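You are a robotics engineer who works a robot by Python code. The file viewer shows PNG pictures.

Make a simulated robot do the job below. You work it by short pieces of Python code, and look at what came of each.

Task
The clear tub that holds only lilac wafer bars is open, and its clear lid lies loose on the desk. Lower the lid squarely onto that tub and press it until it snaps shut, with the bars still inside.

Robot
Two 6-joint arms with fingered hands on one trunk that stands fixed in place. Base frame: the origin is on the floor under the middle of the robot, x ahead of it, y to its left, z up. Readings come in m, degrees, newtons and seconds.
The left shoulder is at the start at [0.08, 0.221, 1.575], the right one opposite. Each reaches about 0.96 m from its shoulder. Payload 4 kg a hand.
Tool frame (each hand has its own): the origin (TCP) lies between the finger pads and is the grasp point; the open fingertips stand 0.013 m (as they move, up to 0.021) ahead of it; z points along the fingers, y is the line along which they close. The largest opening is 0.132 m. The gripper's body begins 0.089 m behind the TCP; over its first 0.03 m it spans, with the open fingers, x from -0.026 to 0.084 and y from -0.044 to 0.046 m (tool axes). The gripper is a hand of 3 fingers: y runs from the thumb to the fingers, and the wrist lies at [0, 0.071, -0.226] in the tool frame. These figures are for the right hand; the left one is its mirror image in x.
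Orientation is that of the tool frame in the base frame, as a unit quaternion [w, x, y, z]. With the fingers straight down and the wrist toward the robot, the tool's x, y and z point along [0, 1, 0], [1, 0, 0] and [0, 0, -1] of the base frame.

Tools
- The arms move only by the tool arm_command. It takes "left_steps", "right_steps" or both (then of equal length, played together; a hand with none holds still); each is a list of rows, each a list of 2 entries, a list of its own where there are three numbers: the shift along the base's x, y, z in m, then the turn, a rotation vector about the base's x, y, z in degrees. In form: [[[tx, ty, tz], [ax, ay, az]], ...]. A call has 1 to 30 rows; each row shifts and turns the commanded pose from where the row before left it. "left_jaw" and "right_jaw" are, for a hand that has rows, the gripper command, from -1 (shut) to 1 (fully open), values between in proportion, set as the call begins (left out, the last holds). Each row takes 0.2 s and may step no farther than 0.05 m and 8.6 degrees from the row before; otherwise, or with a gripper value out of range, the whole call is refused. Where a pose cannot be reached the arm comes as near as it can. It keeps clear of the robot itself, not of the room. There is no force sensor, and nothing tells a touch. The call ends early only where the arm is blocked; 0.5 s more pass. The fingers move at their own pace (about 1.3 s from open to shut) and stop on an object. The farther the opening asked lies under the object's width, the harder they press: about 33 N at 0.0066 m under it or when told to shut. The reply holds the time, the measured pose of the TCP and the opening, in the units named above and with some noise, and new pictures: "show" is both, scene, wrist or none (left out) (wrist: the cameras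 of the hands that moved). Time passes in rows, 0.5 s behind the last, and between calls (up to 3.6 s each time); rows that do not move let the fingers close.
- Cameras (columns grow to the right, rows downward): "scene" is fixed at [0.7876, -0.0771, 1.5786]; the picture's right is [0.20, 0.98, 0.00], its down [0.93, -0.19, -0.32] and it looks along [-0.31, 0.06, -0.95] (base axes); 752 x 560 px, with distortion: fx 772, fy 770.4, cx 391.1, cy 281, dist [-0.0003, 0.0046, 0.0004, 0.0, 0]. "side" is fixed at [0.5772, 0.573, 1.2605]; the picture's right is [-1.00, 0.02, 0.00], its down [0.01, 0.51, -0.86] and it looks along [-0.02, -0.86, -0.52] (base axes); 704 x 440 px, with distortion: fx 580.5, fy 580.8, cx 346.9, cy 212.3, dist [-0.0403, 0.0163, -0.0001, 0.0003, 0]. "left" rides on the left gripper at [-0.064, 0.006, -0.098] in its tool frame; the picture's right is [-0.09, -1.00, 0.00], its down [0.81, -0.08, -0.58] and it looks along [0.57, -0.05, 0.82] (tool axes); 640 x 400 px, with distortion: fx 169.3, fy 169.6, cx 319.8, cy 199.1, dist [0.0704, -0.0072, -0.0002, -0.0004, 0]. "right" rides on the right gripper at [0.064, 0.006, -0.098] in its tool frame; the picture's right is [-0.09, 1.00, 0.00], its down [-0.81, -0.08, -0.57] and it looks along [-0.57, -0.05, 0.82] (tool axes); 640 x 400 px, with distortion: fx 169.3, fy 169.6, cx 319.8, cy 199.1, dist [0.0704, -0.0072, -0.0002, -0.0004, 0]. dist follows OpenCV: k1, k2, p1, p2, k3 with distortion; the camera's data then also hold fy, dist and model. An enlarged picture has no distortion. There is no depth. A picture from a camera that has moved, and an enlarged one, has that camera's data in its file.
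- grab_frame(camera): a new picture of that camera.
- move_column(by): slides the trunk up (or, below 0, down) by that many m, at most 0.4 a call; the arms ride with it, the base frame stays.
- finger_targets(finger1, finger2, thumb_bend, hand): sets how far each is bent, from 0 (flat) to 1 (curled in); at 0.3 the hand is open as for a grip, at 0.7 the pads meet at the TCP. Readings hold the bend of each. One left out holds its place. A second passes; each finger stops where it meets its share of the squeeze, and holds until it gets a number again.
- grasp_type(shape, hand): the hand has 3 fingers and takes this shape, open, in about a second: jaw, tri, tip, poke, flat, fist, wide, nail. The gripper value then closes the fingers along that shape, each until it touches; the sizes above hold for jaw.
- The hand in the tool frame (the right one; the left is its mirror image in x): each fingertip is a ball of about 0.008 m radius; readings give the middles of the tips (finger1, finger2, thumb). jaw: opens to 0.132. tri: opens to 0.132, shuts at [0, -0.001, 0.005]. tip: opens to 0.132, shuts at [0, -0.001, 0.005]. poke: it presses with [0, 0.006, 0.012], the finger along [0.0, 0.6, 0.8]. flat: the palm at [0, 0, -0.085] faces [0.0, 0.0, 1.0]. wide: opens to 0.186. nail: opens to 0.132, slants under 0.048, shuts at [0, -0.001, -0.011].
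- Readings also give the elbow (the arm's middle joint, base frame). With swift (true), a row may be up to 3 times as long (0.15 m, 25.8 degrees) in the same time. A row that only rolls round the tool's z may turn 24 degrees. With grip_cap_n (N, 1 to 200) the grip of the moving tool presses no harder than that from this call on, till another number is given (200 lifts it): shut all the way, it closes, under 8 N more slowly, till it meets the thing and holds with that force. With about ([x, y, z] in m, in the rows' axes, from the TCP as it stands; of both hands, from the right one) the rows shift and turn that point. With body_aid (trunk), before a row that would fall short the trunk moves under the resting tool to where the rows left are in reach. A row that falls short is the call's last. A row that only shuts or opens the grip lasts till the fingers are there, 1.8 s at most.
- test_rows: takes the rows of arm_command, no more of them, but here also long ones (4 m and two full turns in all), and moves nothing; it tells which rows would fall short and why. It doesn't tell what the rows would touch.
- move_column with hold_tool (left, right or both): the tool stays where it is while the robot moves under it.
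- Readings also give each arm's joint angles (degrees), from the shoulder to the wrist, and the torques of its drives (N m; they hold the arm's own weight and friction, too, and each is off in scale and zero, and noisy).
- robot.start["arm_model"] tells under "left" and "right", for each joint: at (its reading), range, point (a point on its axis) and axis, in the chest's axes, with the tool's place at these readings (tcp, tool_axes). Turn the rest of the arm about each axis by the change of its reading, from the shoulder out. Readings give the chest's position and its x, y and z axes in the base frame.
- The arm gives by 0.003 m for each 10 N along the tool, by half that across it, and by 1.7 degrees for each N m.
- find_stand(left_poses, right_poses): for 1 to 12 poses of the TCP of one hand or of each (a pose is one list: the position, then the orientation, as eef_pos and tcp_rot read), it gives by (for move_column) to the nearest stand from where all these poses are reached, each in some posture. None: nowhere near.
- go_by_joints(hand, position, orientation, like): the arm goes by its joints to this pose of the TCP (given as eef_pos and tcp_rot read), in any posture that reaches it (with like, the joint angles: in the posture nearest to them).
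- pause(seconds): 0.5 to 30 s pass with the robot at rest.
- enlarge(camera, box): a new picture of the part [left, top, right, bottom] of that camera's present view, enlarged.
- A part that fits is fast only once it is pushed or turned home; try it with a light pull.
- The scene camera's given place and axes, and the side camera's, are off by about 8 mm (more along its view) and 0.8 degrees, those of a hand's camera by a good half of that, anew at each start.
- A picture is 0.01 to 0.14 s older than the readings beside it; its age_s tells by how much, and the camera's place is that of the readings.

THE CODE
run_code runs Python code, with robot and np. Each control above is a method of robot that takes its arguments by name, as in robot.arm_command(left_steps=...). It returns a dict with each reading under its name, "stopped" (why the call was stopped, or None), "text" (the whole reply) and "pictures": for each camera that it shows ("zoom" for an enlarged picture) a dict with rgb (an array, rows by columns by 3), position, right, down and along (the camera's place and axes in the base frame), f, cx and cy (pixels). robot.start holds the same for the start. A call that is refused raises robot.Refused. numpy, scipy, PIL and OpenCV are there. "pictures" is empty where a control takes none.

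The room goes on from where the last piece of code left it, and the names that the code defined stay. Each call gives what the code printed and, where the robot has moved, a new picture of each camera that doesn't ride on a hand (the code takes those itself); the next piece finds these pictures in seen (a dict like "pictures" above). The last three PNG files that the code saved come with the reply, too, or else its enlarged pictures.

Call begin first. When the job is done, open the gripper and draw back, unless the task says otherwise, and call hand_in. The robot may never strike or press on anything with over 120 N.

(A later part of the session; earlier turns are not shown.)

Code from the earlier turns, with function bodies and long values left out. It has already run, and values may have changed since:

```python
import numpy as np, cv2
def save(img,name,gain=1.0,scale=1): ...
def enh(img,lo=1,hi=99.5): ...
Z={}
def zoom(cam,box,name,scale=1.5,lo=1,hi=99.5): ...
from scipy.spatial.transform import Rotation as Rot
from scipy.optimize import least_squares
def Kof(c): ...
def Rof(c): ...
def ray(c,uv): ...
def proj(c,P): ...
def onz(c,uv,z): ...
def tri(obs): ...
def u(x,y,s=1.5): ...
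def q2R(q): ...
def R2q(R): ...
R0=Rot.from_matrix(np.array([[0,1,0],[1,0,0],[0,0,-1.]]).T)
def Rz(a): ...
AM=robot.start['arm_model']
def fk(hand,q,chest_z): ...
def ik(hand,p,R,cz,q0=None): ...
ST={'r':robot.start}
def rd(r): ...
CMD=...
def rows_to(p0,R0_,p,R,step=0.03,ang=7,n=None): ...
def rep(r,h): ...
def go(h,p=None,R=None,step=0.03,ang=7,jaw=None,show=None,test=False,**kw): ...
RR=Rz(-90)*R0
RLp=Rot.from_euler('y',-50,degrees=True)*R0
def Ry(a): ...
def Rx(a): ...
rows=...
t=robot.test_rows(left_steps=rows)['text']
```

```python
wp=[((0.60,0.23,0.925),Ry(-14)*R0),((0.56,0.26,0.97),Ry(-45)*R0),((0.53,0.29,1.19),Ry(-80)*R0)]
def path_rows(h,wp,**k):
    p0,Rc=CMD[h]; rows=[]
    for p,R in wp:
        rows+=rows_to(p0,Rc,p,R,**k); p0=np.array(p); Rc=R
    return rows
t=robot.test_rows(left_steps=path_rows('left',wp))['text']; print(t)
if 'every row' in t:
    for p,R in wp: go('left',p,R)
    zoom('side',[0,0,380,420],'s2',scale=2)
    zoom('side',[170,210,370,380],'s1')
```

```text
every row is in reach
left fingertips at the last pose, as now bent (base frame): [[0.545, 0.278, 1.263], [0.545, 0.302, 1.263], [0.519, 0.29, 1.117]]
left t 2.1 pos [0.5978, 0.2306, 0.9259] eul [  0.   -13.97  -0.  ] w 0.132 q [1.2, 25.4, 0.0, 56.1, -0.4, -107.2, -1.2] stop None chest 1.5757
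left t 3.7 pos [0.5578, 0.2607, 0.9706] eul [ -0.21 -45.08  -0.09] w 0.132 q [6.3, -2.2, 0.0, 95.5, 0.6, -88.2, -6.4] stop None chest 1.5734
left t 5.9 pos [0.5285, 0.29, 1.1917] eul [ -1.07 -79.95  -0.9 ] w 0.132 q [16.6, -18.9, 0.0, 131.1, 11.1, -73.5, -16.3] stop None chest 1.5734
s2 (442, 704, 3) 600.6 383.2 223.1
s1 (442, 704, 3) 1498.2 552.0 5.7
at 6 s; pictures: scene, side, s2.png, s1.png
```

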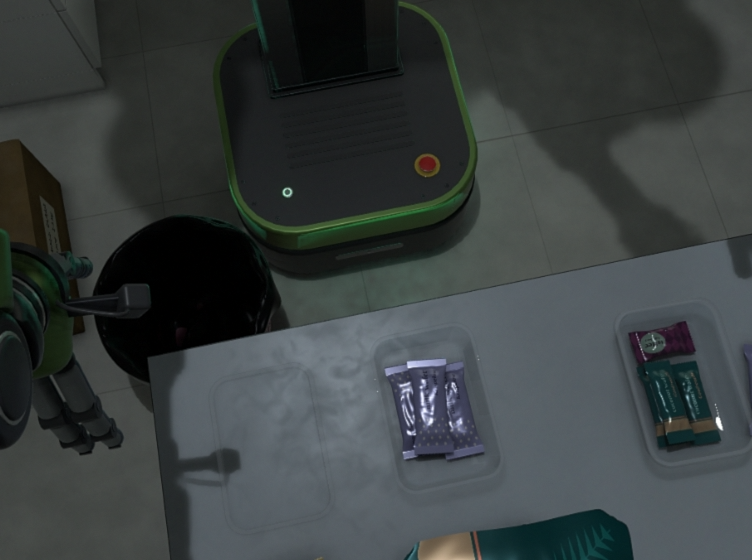

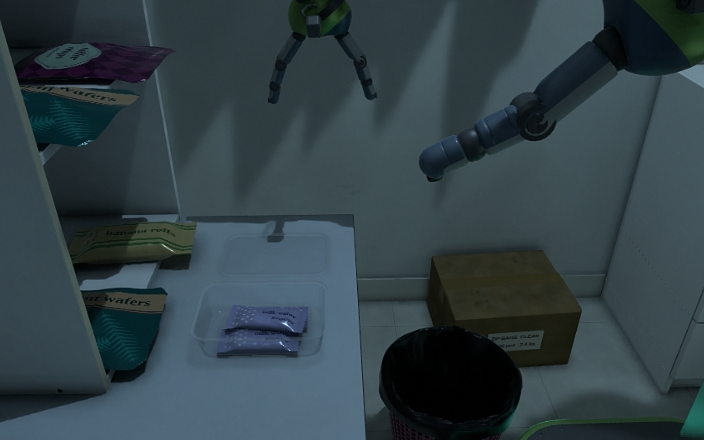

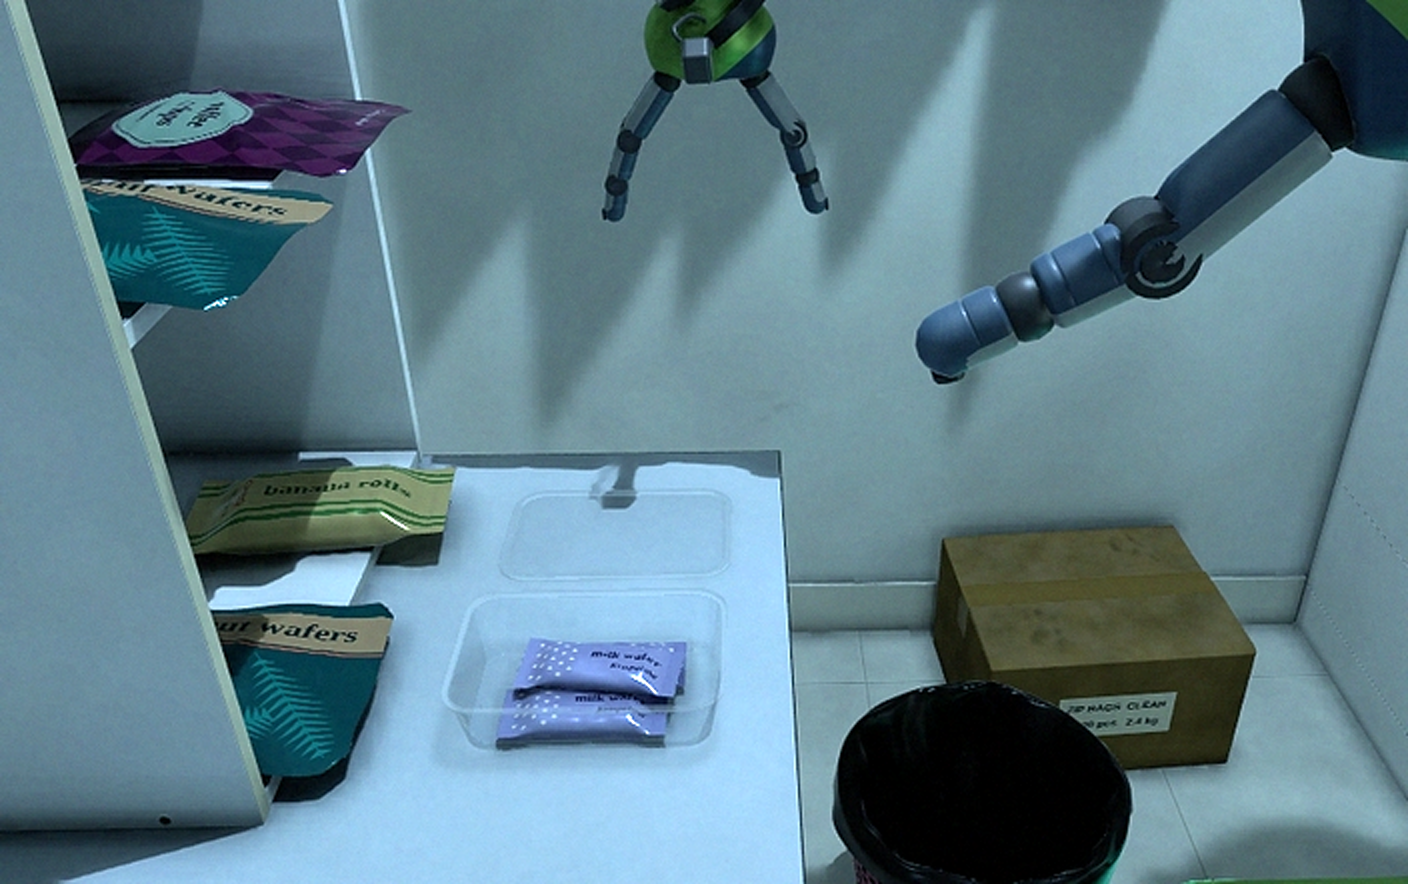

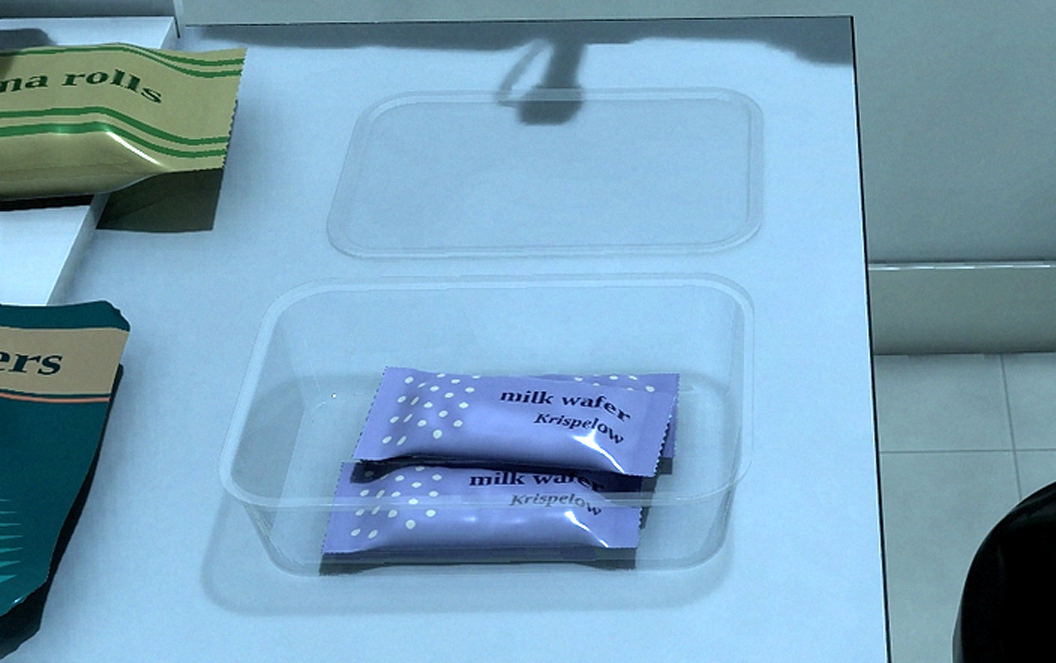

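```python
zoom('side',[215,215,340,293],'sl0'); zoom('side',[180,270,340,370],'st0')
zoom('scene',[195,360,345,540],'l0',lo=10,hi=97); zoom('scene',[360,318,520,500],'t0',hi=97)
go('right',[0.60,-0.2,0.92],RR)
r=rd(robot.move_column(by=-0.1,hold_tool='right')); print(r['text'])
go('right',[0.62,-0.19,0.87],RR)
```

```text
sl0 (442, 704, 3) 3259.4 742.7 -14.0
st0 (442, 704, 3) 2537.0 734.1 -252.0
l0 (561, 752, 3) 2401.1 752.5 -246.2
t0 (561, 752, 3) 2374.8 225.5 -114.0
right t 9.8 pos [0.5976, -0.2012, 0.9213] eul [-90.11  -0.     0.34] w 0.132 q [5.6, 24.3, 0.0, 55.0, 40.2, -85.5, 78.9] stop None chest 1.5742
time: 11.9
left_eef_pos: [0.5278, 0.289, 1.0924]
left_tcp_rot: [0.456, 0.543, 0.54, 0.454]
left_gripper_width: 0.132
left_shape: jaw
left_bend: [0.3, 0.3, 0.3]
left_fingertips: [[-0.0129, 0.0741, 0.0051], [0.0123, 0.0744, 0.0048], [-0.0003, -0.0748, 0.0044]]
left_joint angles: [16.4, -19.0, 0.0, 130.6, 11.1, -72.8, -16.2]
left_joint torques: [0.2, 3.25, 0.49, 5.47, 0.15, 0.7, 0.31]
left_elbow: [-0.0009, 0.1975, 1.1106]
right_eef_pos: [0.5973, -0.2008, 0.9215]
right_tcp_rot: [-0.003, 1.0, -0.001, -0.001]
right_gripper_width: 0.132
right_shape: jaw
right_bend: [0.3, 0.3, 0.3]
right_fingertips: [[0.0111, 0.0738, 0.0048], [-0.0123, 0.0739, 0.0048], [0.0001, -0.0747, 0.004]]
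right_joint angles: [5.6, 21.7, 0.0, 75.5, 40.6, -99.1, 90.5]
right_joint torques: [0.6, 15.1, 1.06, 10.28, 0.34, 0.34, -0.11]
right_elbow: [0.2521, -0.238, 1.1429]
trunk travel left (down, up): [-0.727, 0.113]
chest position: [0.0039, -0.0001, 1.4768]
chest axes: [[1.0, 0.0, -0.0019], [0.0, 1.0, 0.0], [0.0019, 0.0, 1.0]]
right t 12.8 pos [0.6177, -0.1907, 0.8719] eul [-90.     0.11   0.11] w 0.132 q [4.4, 25.8, 0.0, 60.9, 40.0, -90.3, 84.5] stop None chest 1.4768
at 13 s; pictures: scene, side, st0.png, l0.png, t0.png
```

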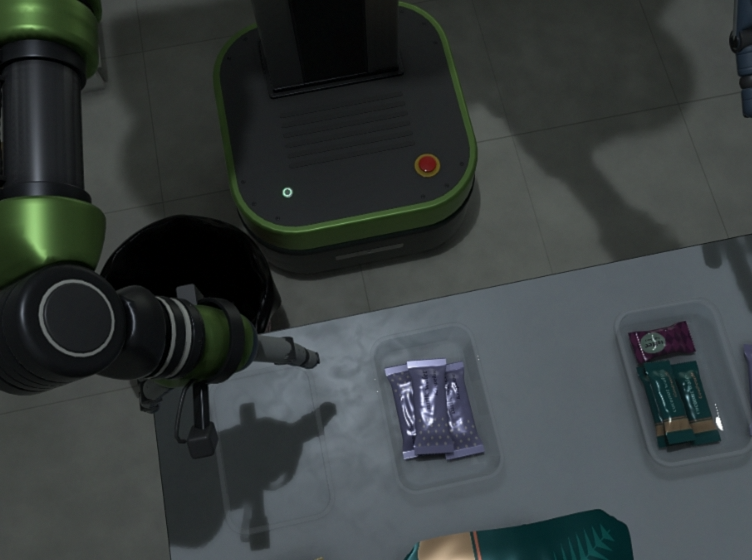

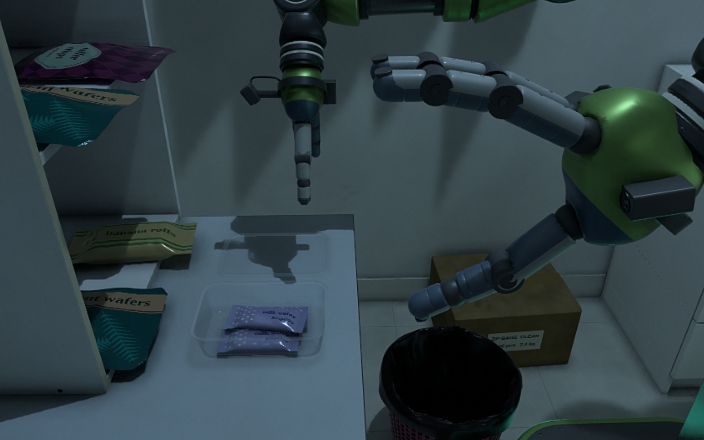

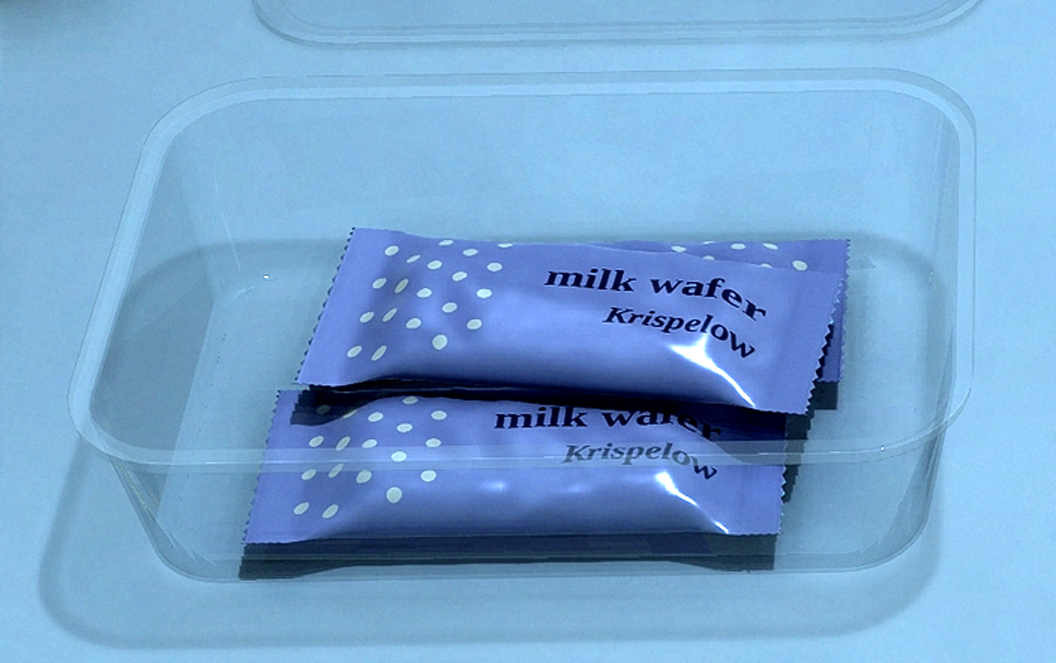

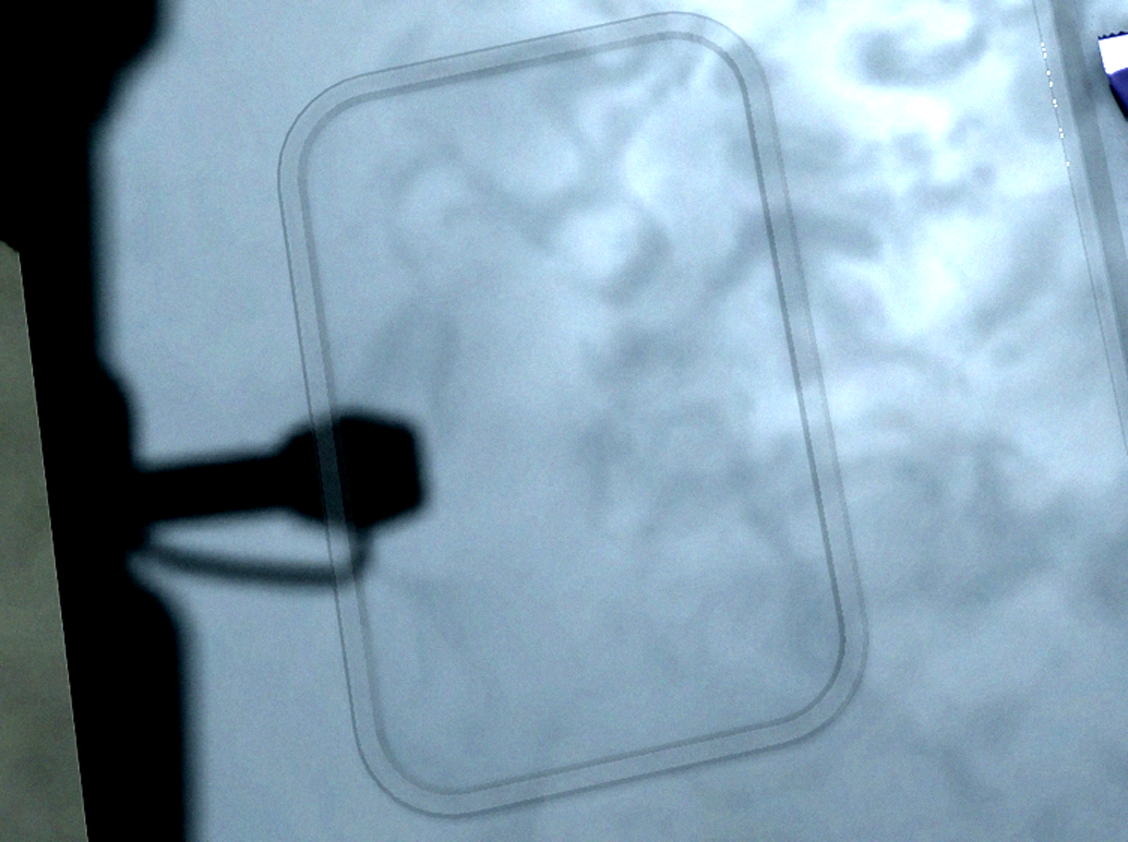

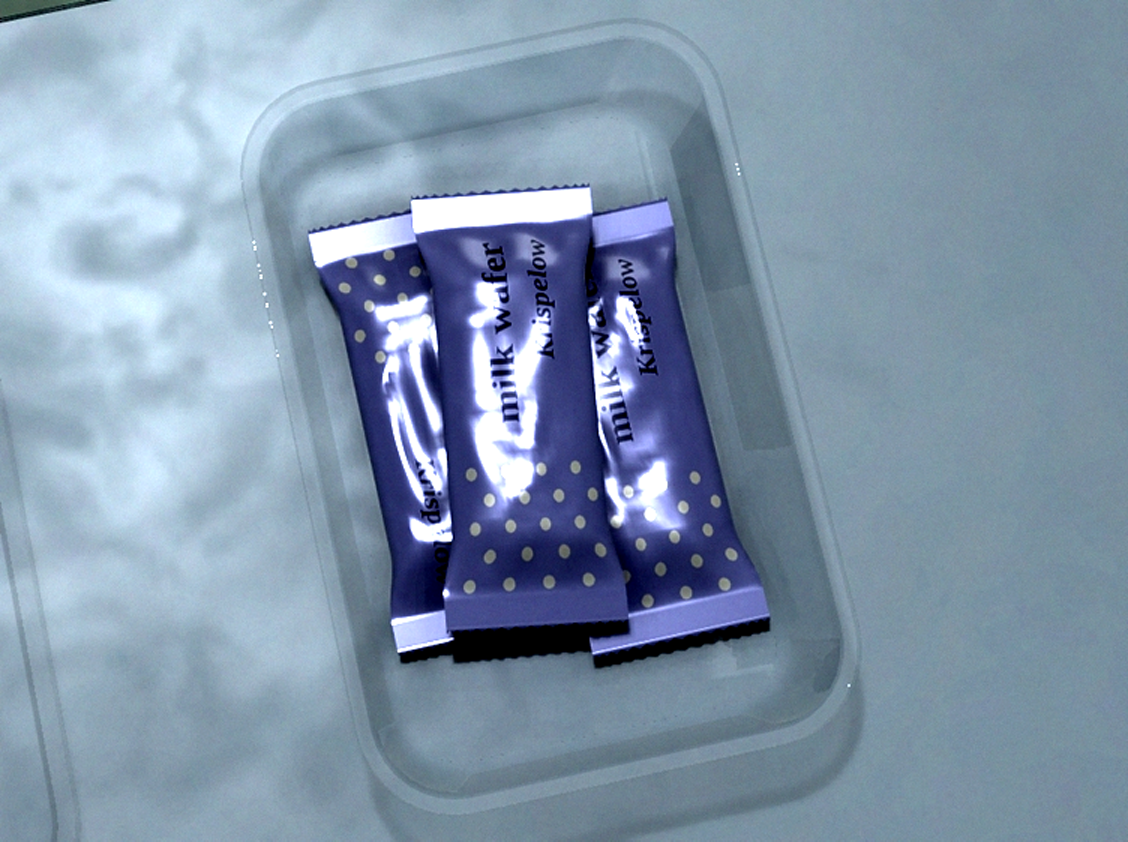

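View /workdir/runs/start0/sl0.png

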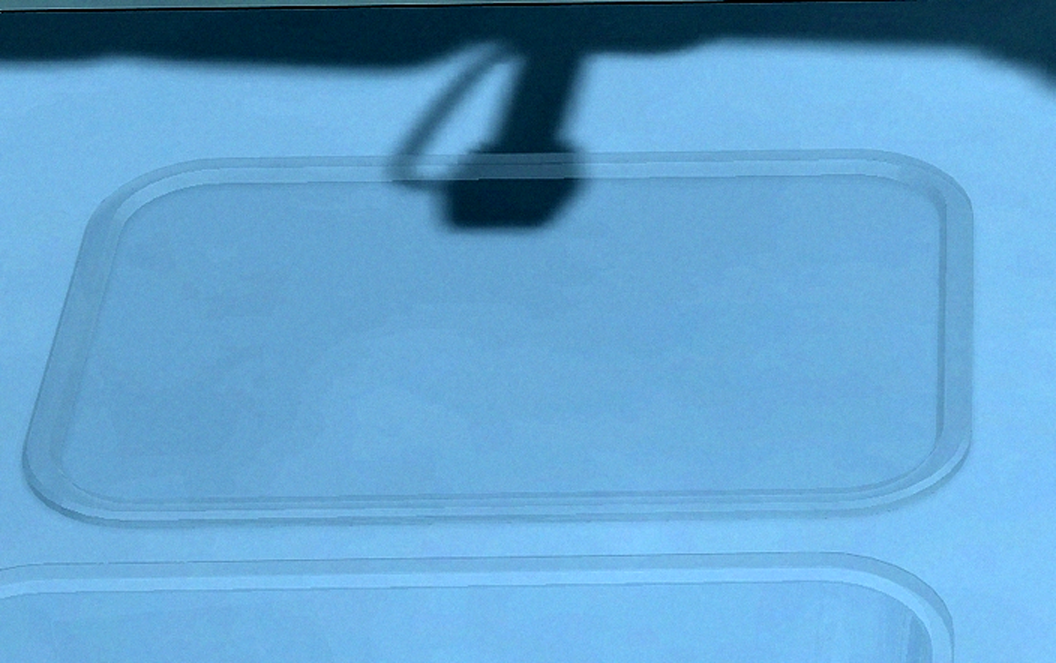

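```python
r=rd(robot.move_column(by=-0.16,hold_tool='right')); rep(r,'right'); rep(r,'left')
go('right',[0.665,-0.187,0.83],RR)
r=robot.grab_frame(camera='right'); Z['h1']=r['pictures']['right']; save(enh(Z['h1']['rgb']),'h1.png',1,2)
zoom('right',[190,30,450,290],'h1z',scale=2,lo=10,hi=99.9)
```

```text
right t 15.8 pos [0.6174, -0.1906, 0.8725] eul [-90.     0.11   0.23] w 0.132 q [4.3, 27.6, 0.0, 85.5, 43.2, -110.1, 102.2] stop None chest 1.3154
left t 15.8 pos [0.5279, 0.2895, 0.9305] eul [ -2.01 -79.9   -1.89] w 0.132 q [16.4, -18.9, 0.0, 131.0, 11.0, -73.4, -16.1] stop None chest 1.3154
right t 17.0 pos [0.662, -0.1871, 0.8313] eul [-90.     0.11   0.23] w 0.132 q [3.7, 33.7, 0.0, 68.4, 41.1, -101.6, 95.1] stop None chest 1.3154
h1z (397, 640, 3) 270.2 319.4 254.6
at 17 s; pictures: scene, side, h1.png, h1z.png
```

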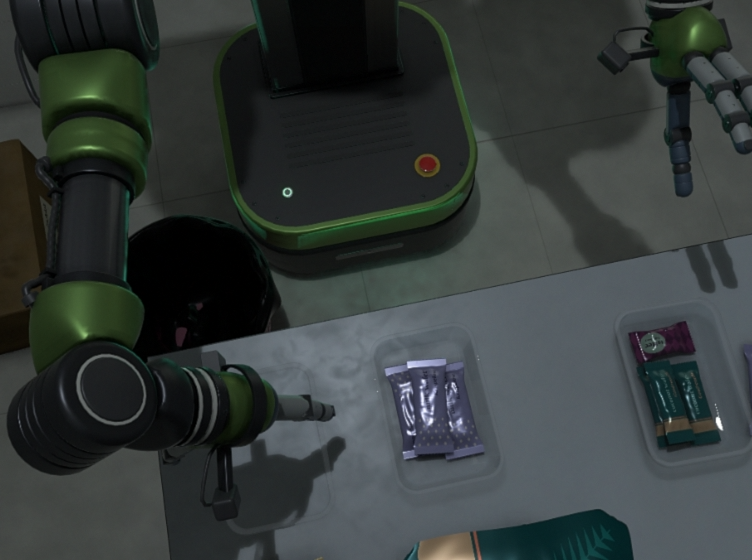

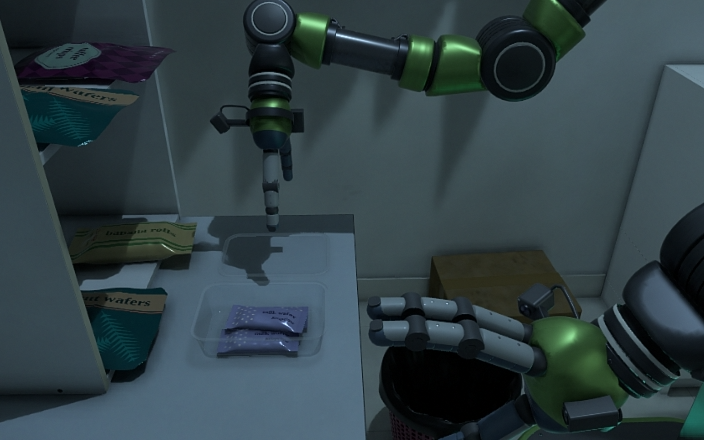

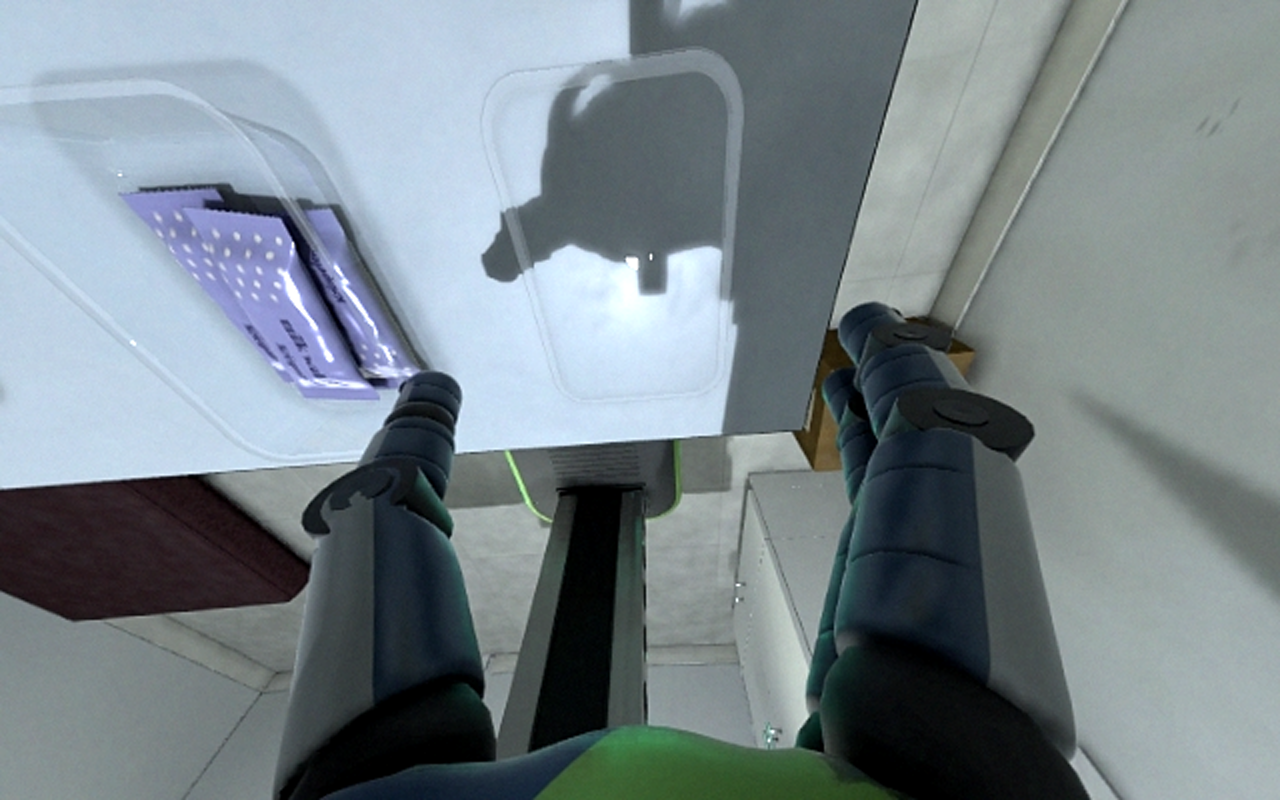

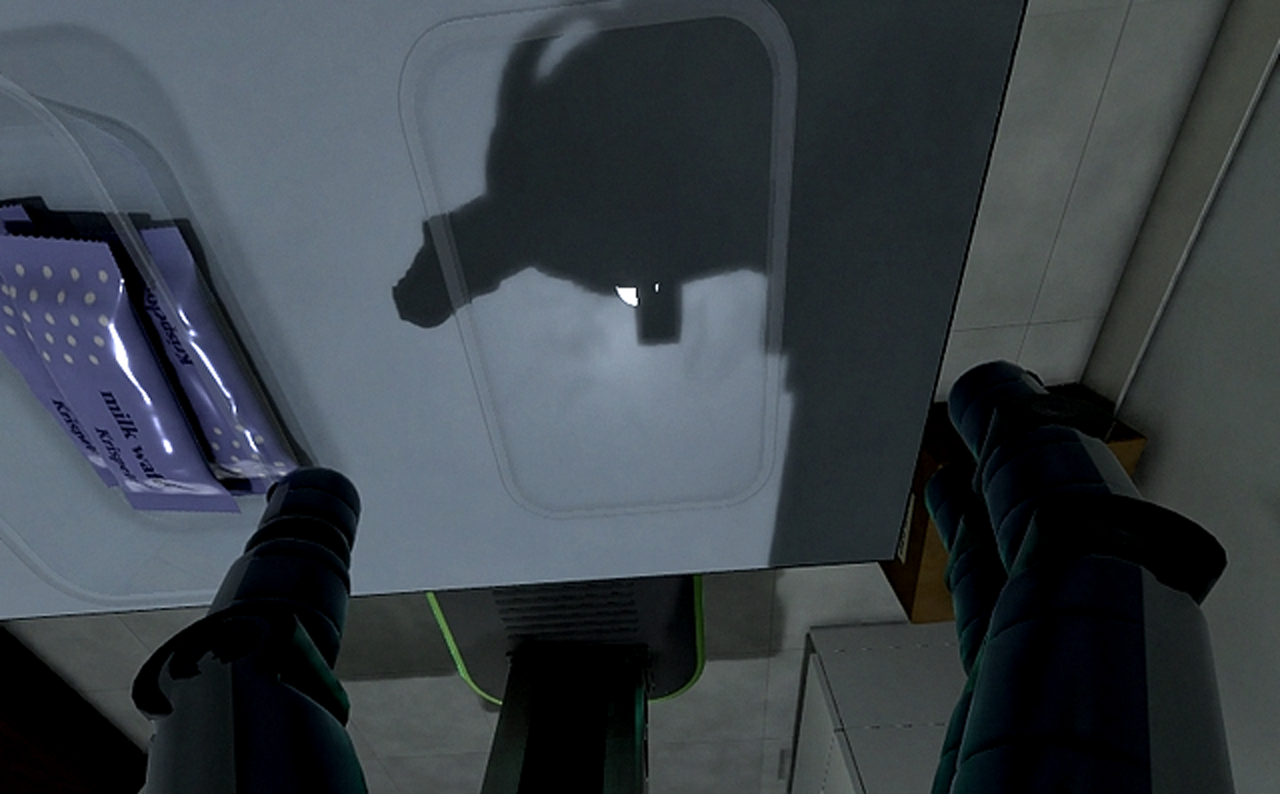

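```python
V={}
def view(name,h='right',boxes=()):
    r=robot.grab_frame(camera=h); c=r['pictures'][h]
    st=r if h+'_eef_pos' in r else ST['r']
    c['tp']=np.array(st[h+'_eef_pos']); c['tR']=q2R(st[h+'_tcp_rot']); c['cam']=h; c['tips']=np.array(st[h+'_fingertips']); V[name]=c
    save(enh(c['rgb']),name+'.png',1,2)
    for i,b in enumerate(boxes):
        z=robot.enlarge(camera=h,box=b)['pictures']['zoom']; z['tp']=c['tp']; z['tR']=c['tR']; z['cam']=h; V[f'{name}z{i}']=z
        save(enh(z['rgb']),f'{name}z{i}.png',1,2)
    return c
c=view('v1',boxes=[[220,10,400,125],[240,120,420,232],[50,85,230,215]])
print(robot.grab_frame(camera='right').keys())
print(c['position'],V['v1z0']['position'])
```

```text
dict_keys(['stopped', 'text', 'taken', 'pictures'])
[ 0.7289 -0.1918  0.929 ] [ 0.7289 -0.1918  0.929 ]
at 17 s; pictures: v1z0.png, v1z1.png, v1z2.png
```

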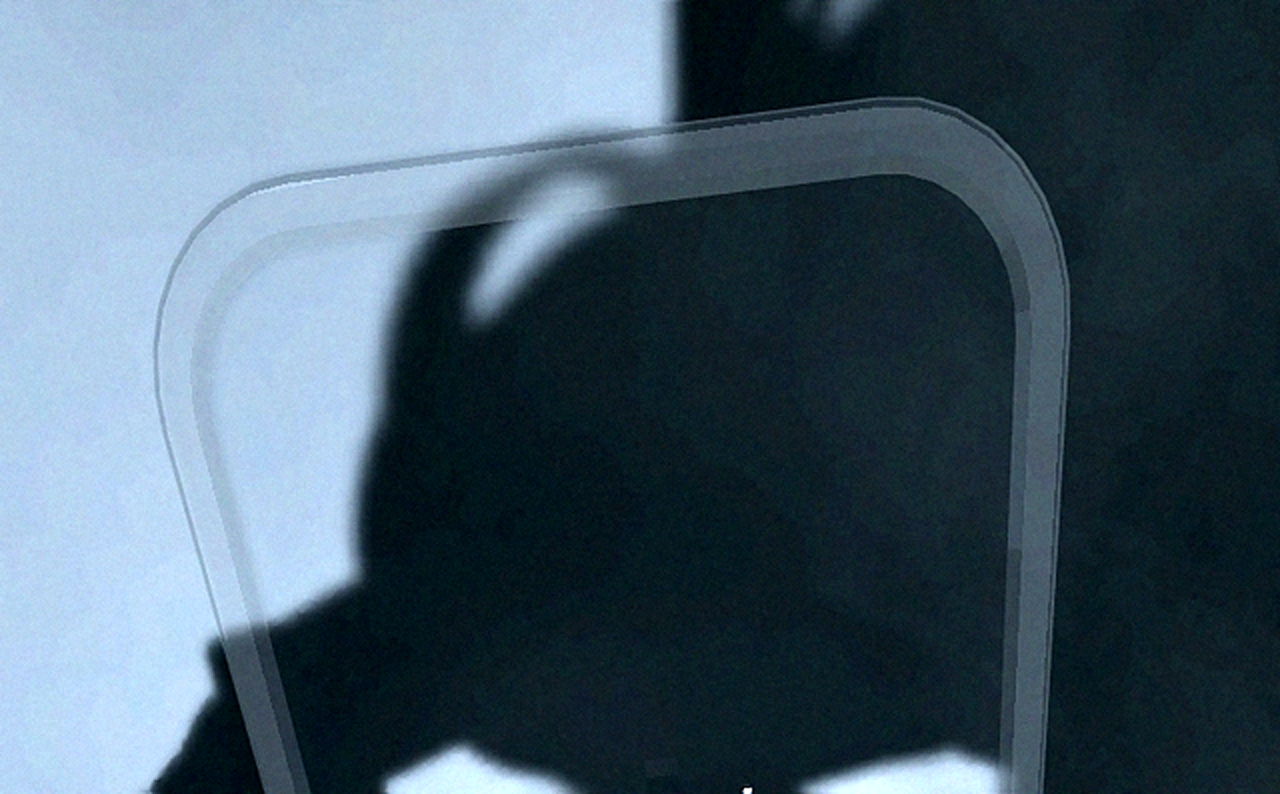

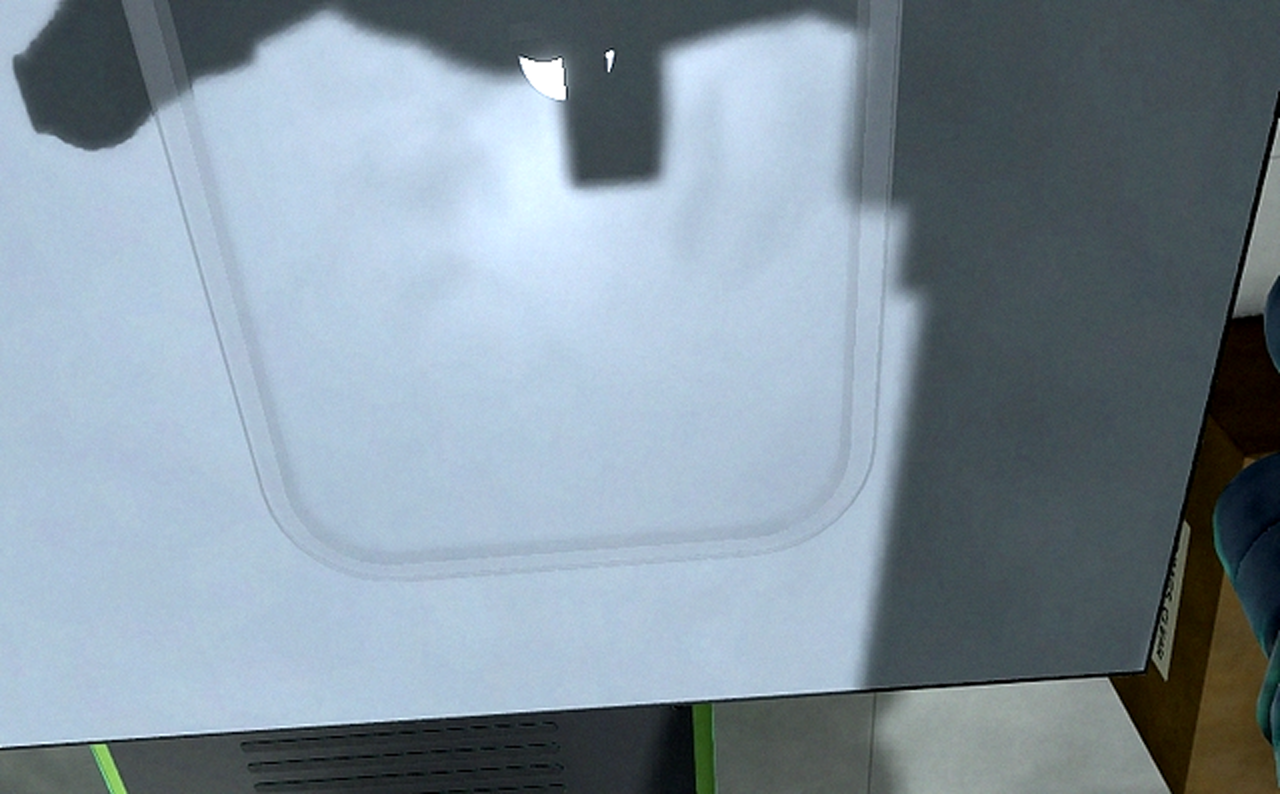

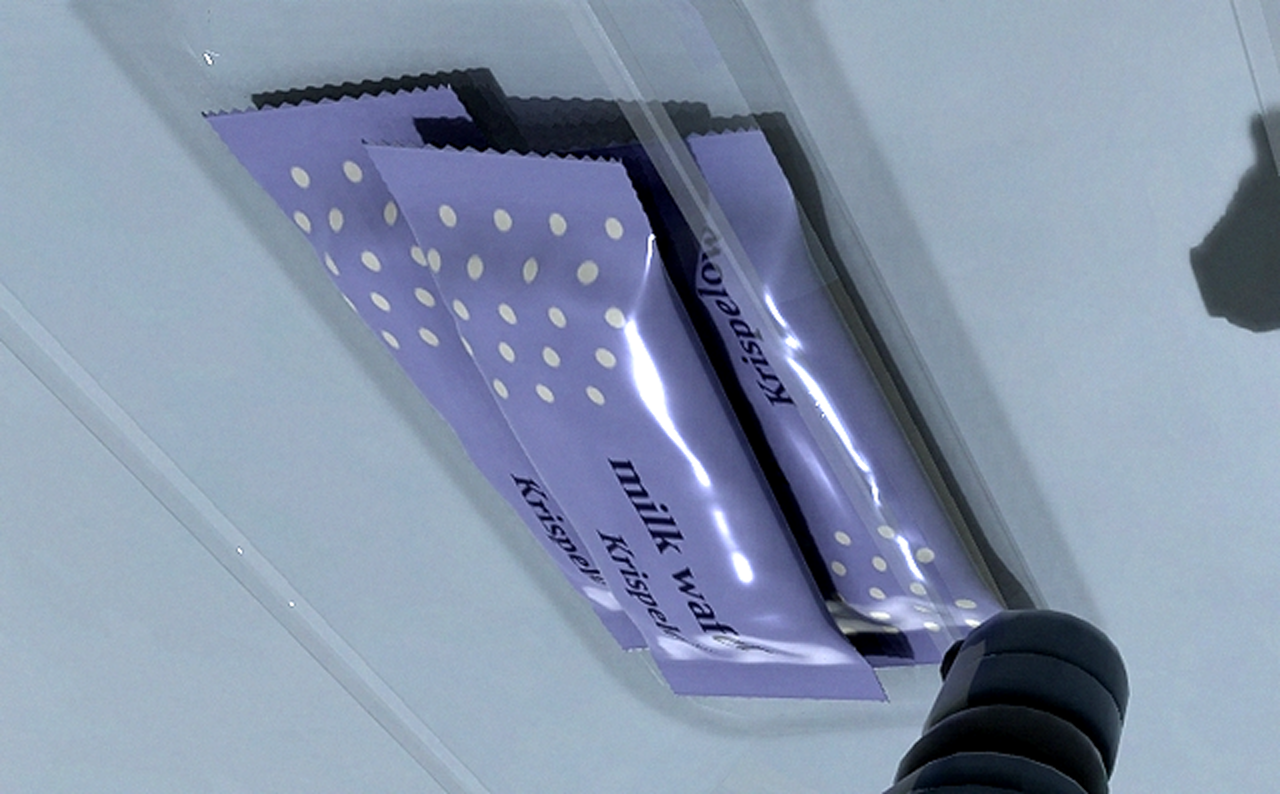

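```python
def box_around(c,P,m=12):
    uv=proj(c,P); lo=uv.min(0)-m; hi=uv.max(0)+m; H,W=c['rgb'].shape[:2]
    return [int(max(0,lo[0])),int(max(0,lo[1])),int(min(W,hi[0])),int(min(H,hi[1]))]
def rect(cx,cy,z,a=0.087,b=0.06): return np.array([[cx+i*a,cy+j*b,z] for i in(-1,1) for j in(-1,1)])
def zv(name,c,P,m=8,h='right',**k):
    b=box_around(c,P,m); z=robot.enlarge(camera=h,box=b)['pictures']['zoom']; z['cam']=h
    for key in('tp','tR'):
        if key in c: z[key]=c[key]
    V[name]=z; save(enh(z['rgb'],**k),name+'.png',1,2 if h in('left','right') else 1.5); return z
go('right',[0.665,-0.187,0.86],RR)
go('right',[0.665,-0.007,0.86],RR)
robot.pause(seconds=0.5)
c=view('v2')
zv('v2bars',c,rect(0.67,0.0,0.75,0.06,0.045))
zv('v2tub',c,rect(0.67,-0.007,0.78))
zv('v2lid',c,rect(0.67,-0.187,0.735))
```

```text
right t 17.8 pos [0.6624, -0.1866, 0.8614] eul [-90.     0.     0.23] w 0.132 q [3.8, 34.3, 0.0, 72.4, 41.8, -105.0, 98.1] stop None chest 1.3154
right t 19.5 pos [0.6617, -0.0054, 0.8614] eul [-90.     0.11  -0.  ] w 0.132 q [-13.8, 37.3, 0.0, 67.2, 38.7, -92.5, 109.8] stop None chest 1.3149
at 20 s; pictures: scene, side, v2bars.png, v2tub.png, v2lid.png
```

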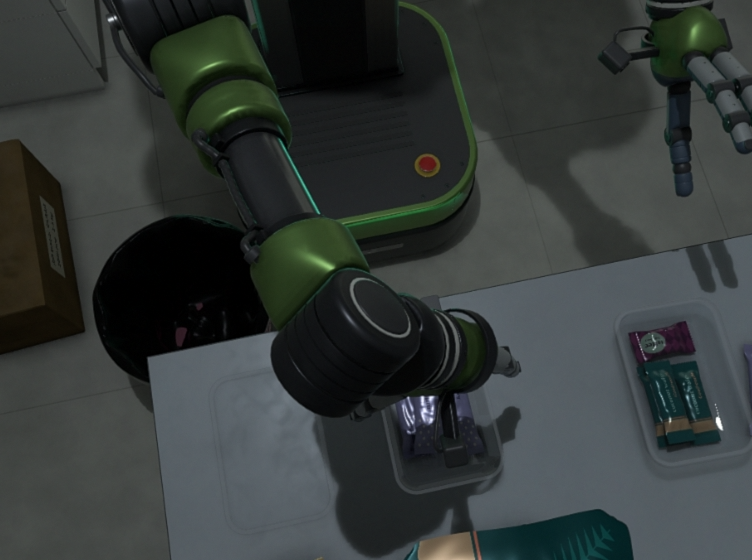

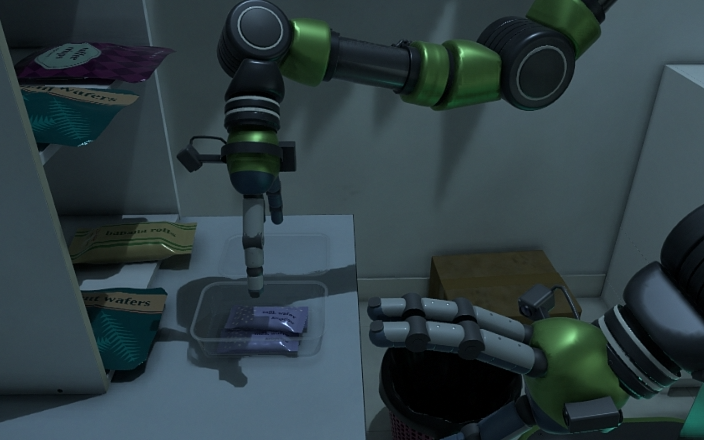

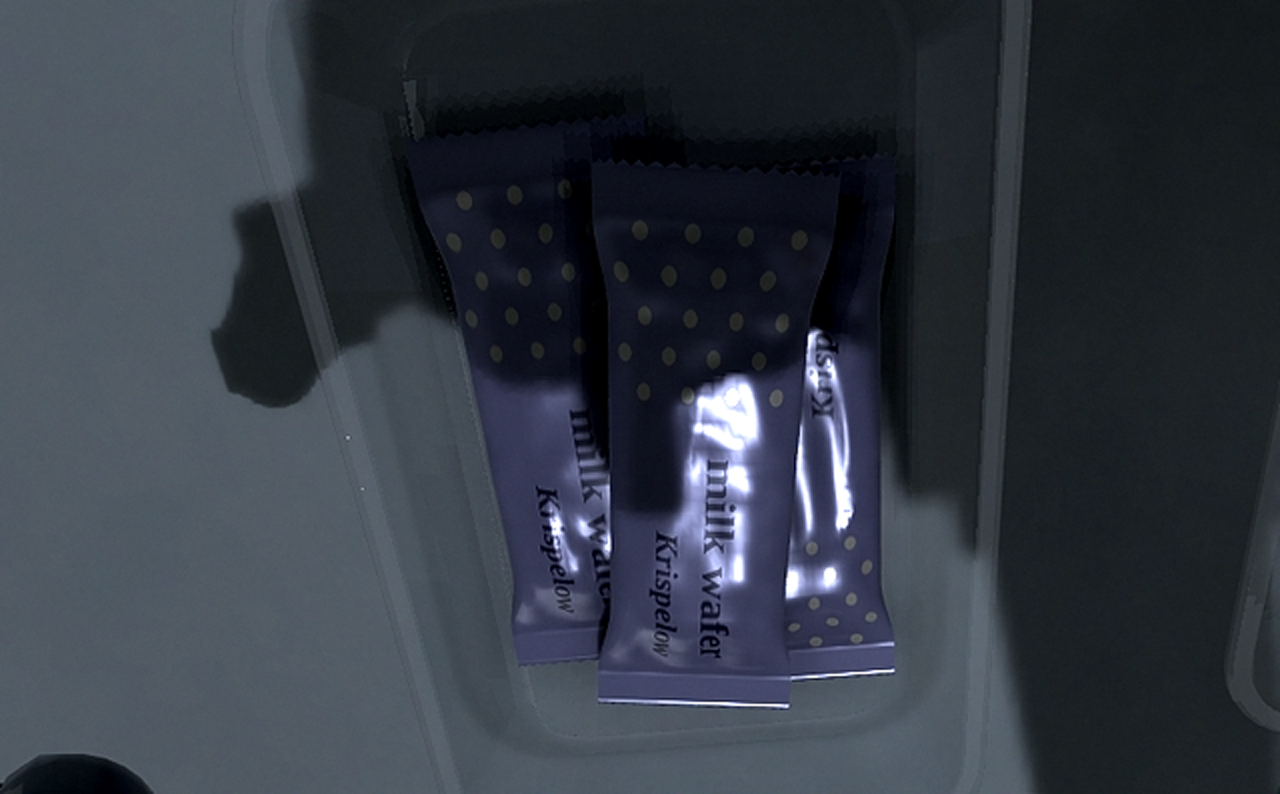

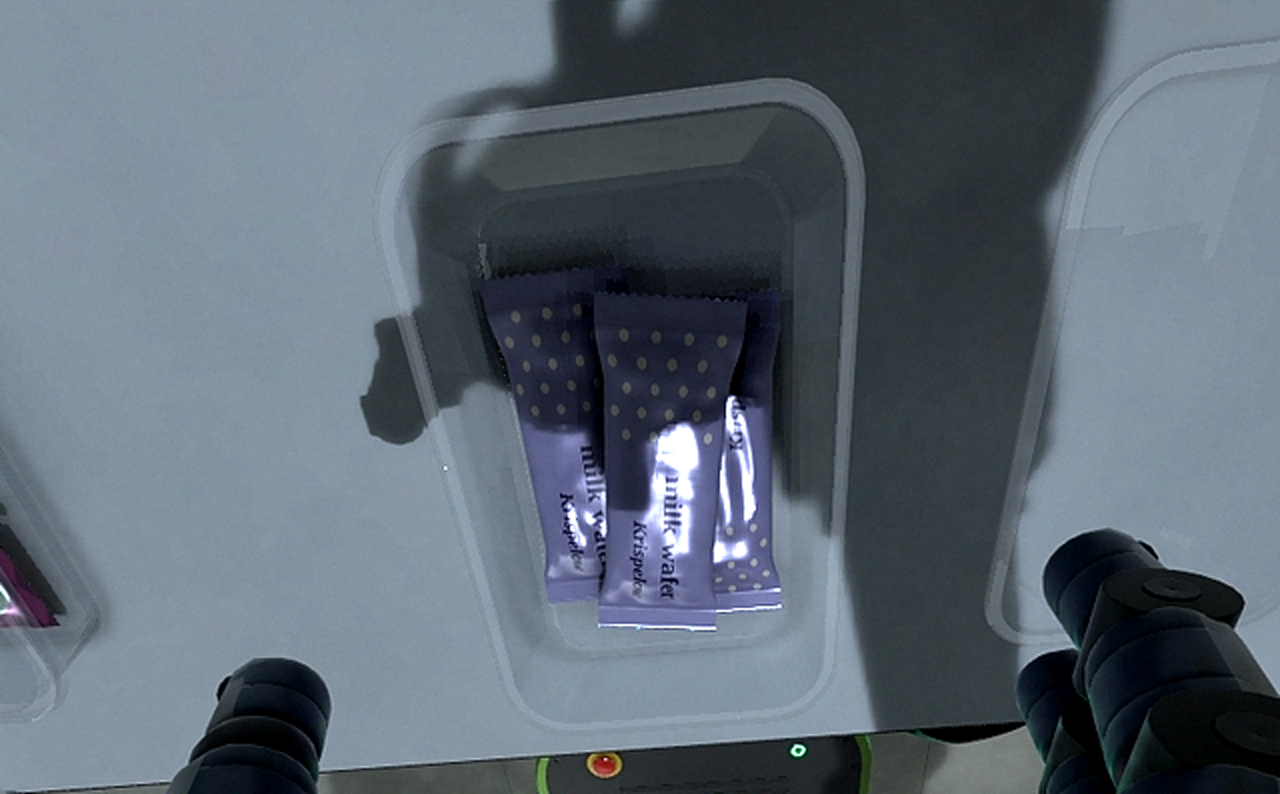

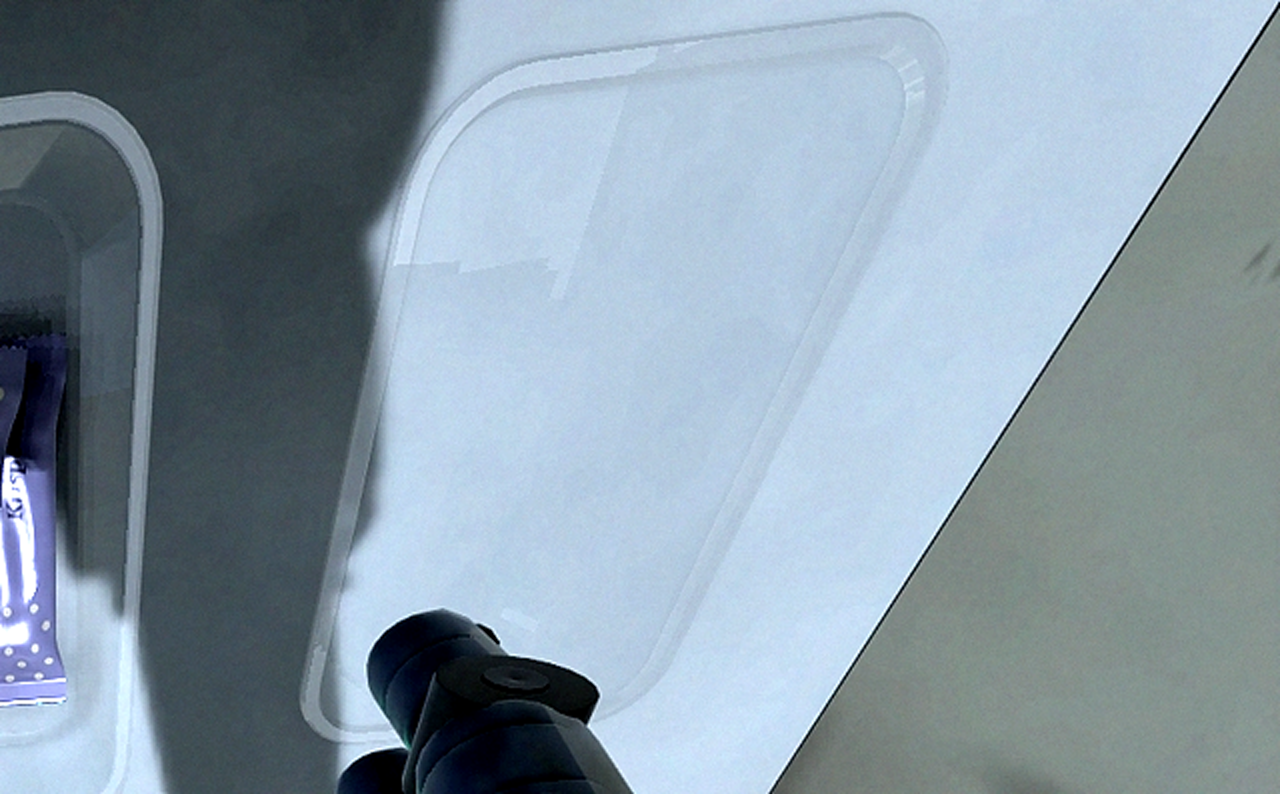

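```python
go('right',[0.65,-0.06,0.84],Rz(-50)*R0,test=True)
go('right',[0.65,-0.06,0.84],Rz(-50)*R0)
rep(rd(robot.pause(seconds=0.5)),'right')
c=view('v3')
zv('v3bars',c,rect(0.67,0.0,0.75,0.06,0.045))
zv('v3tub',c,rect(0.67,-0.007,0.78))
zv('v3lid',c,rect(0.65,-0.21,0.735,0.11,0.09))
```

```text
every row is in reach
right fingertips at the last pose, as now bent (base frame): [[0.704, -0.109, 0.837], [0.686, -0.124, 0.837], [0.599, -0.002, 0.838]]
right t 21.7 pos [0.6475, -0.0599, 0.8417] eul [-50.01  -0.21   0.44] w 0.132 q [-9.9, 40.9, 0.0, 57.5, 38.2, -115.2, 71.3] stop None chest 1.3145
right t 22.2 pos [0.6475, -0.0598, 0.8417] eul [-50.01  -0.18   0.19] w 0.132 q [-9.9, 41.0, 0.0, 57.4, 38.1, -115.2, 71.4] stop None chest 1.3145
at 22 s; pictures: scene, side, v3bars.png, v3tub.png, v3lid.png
```

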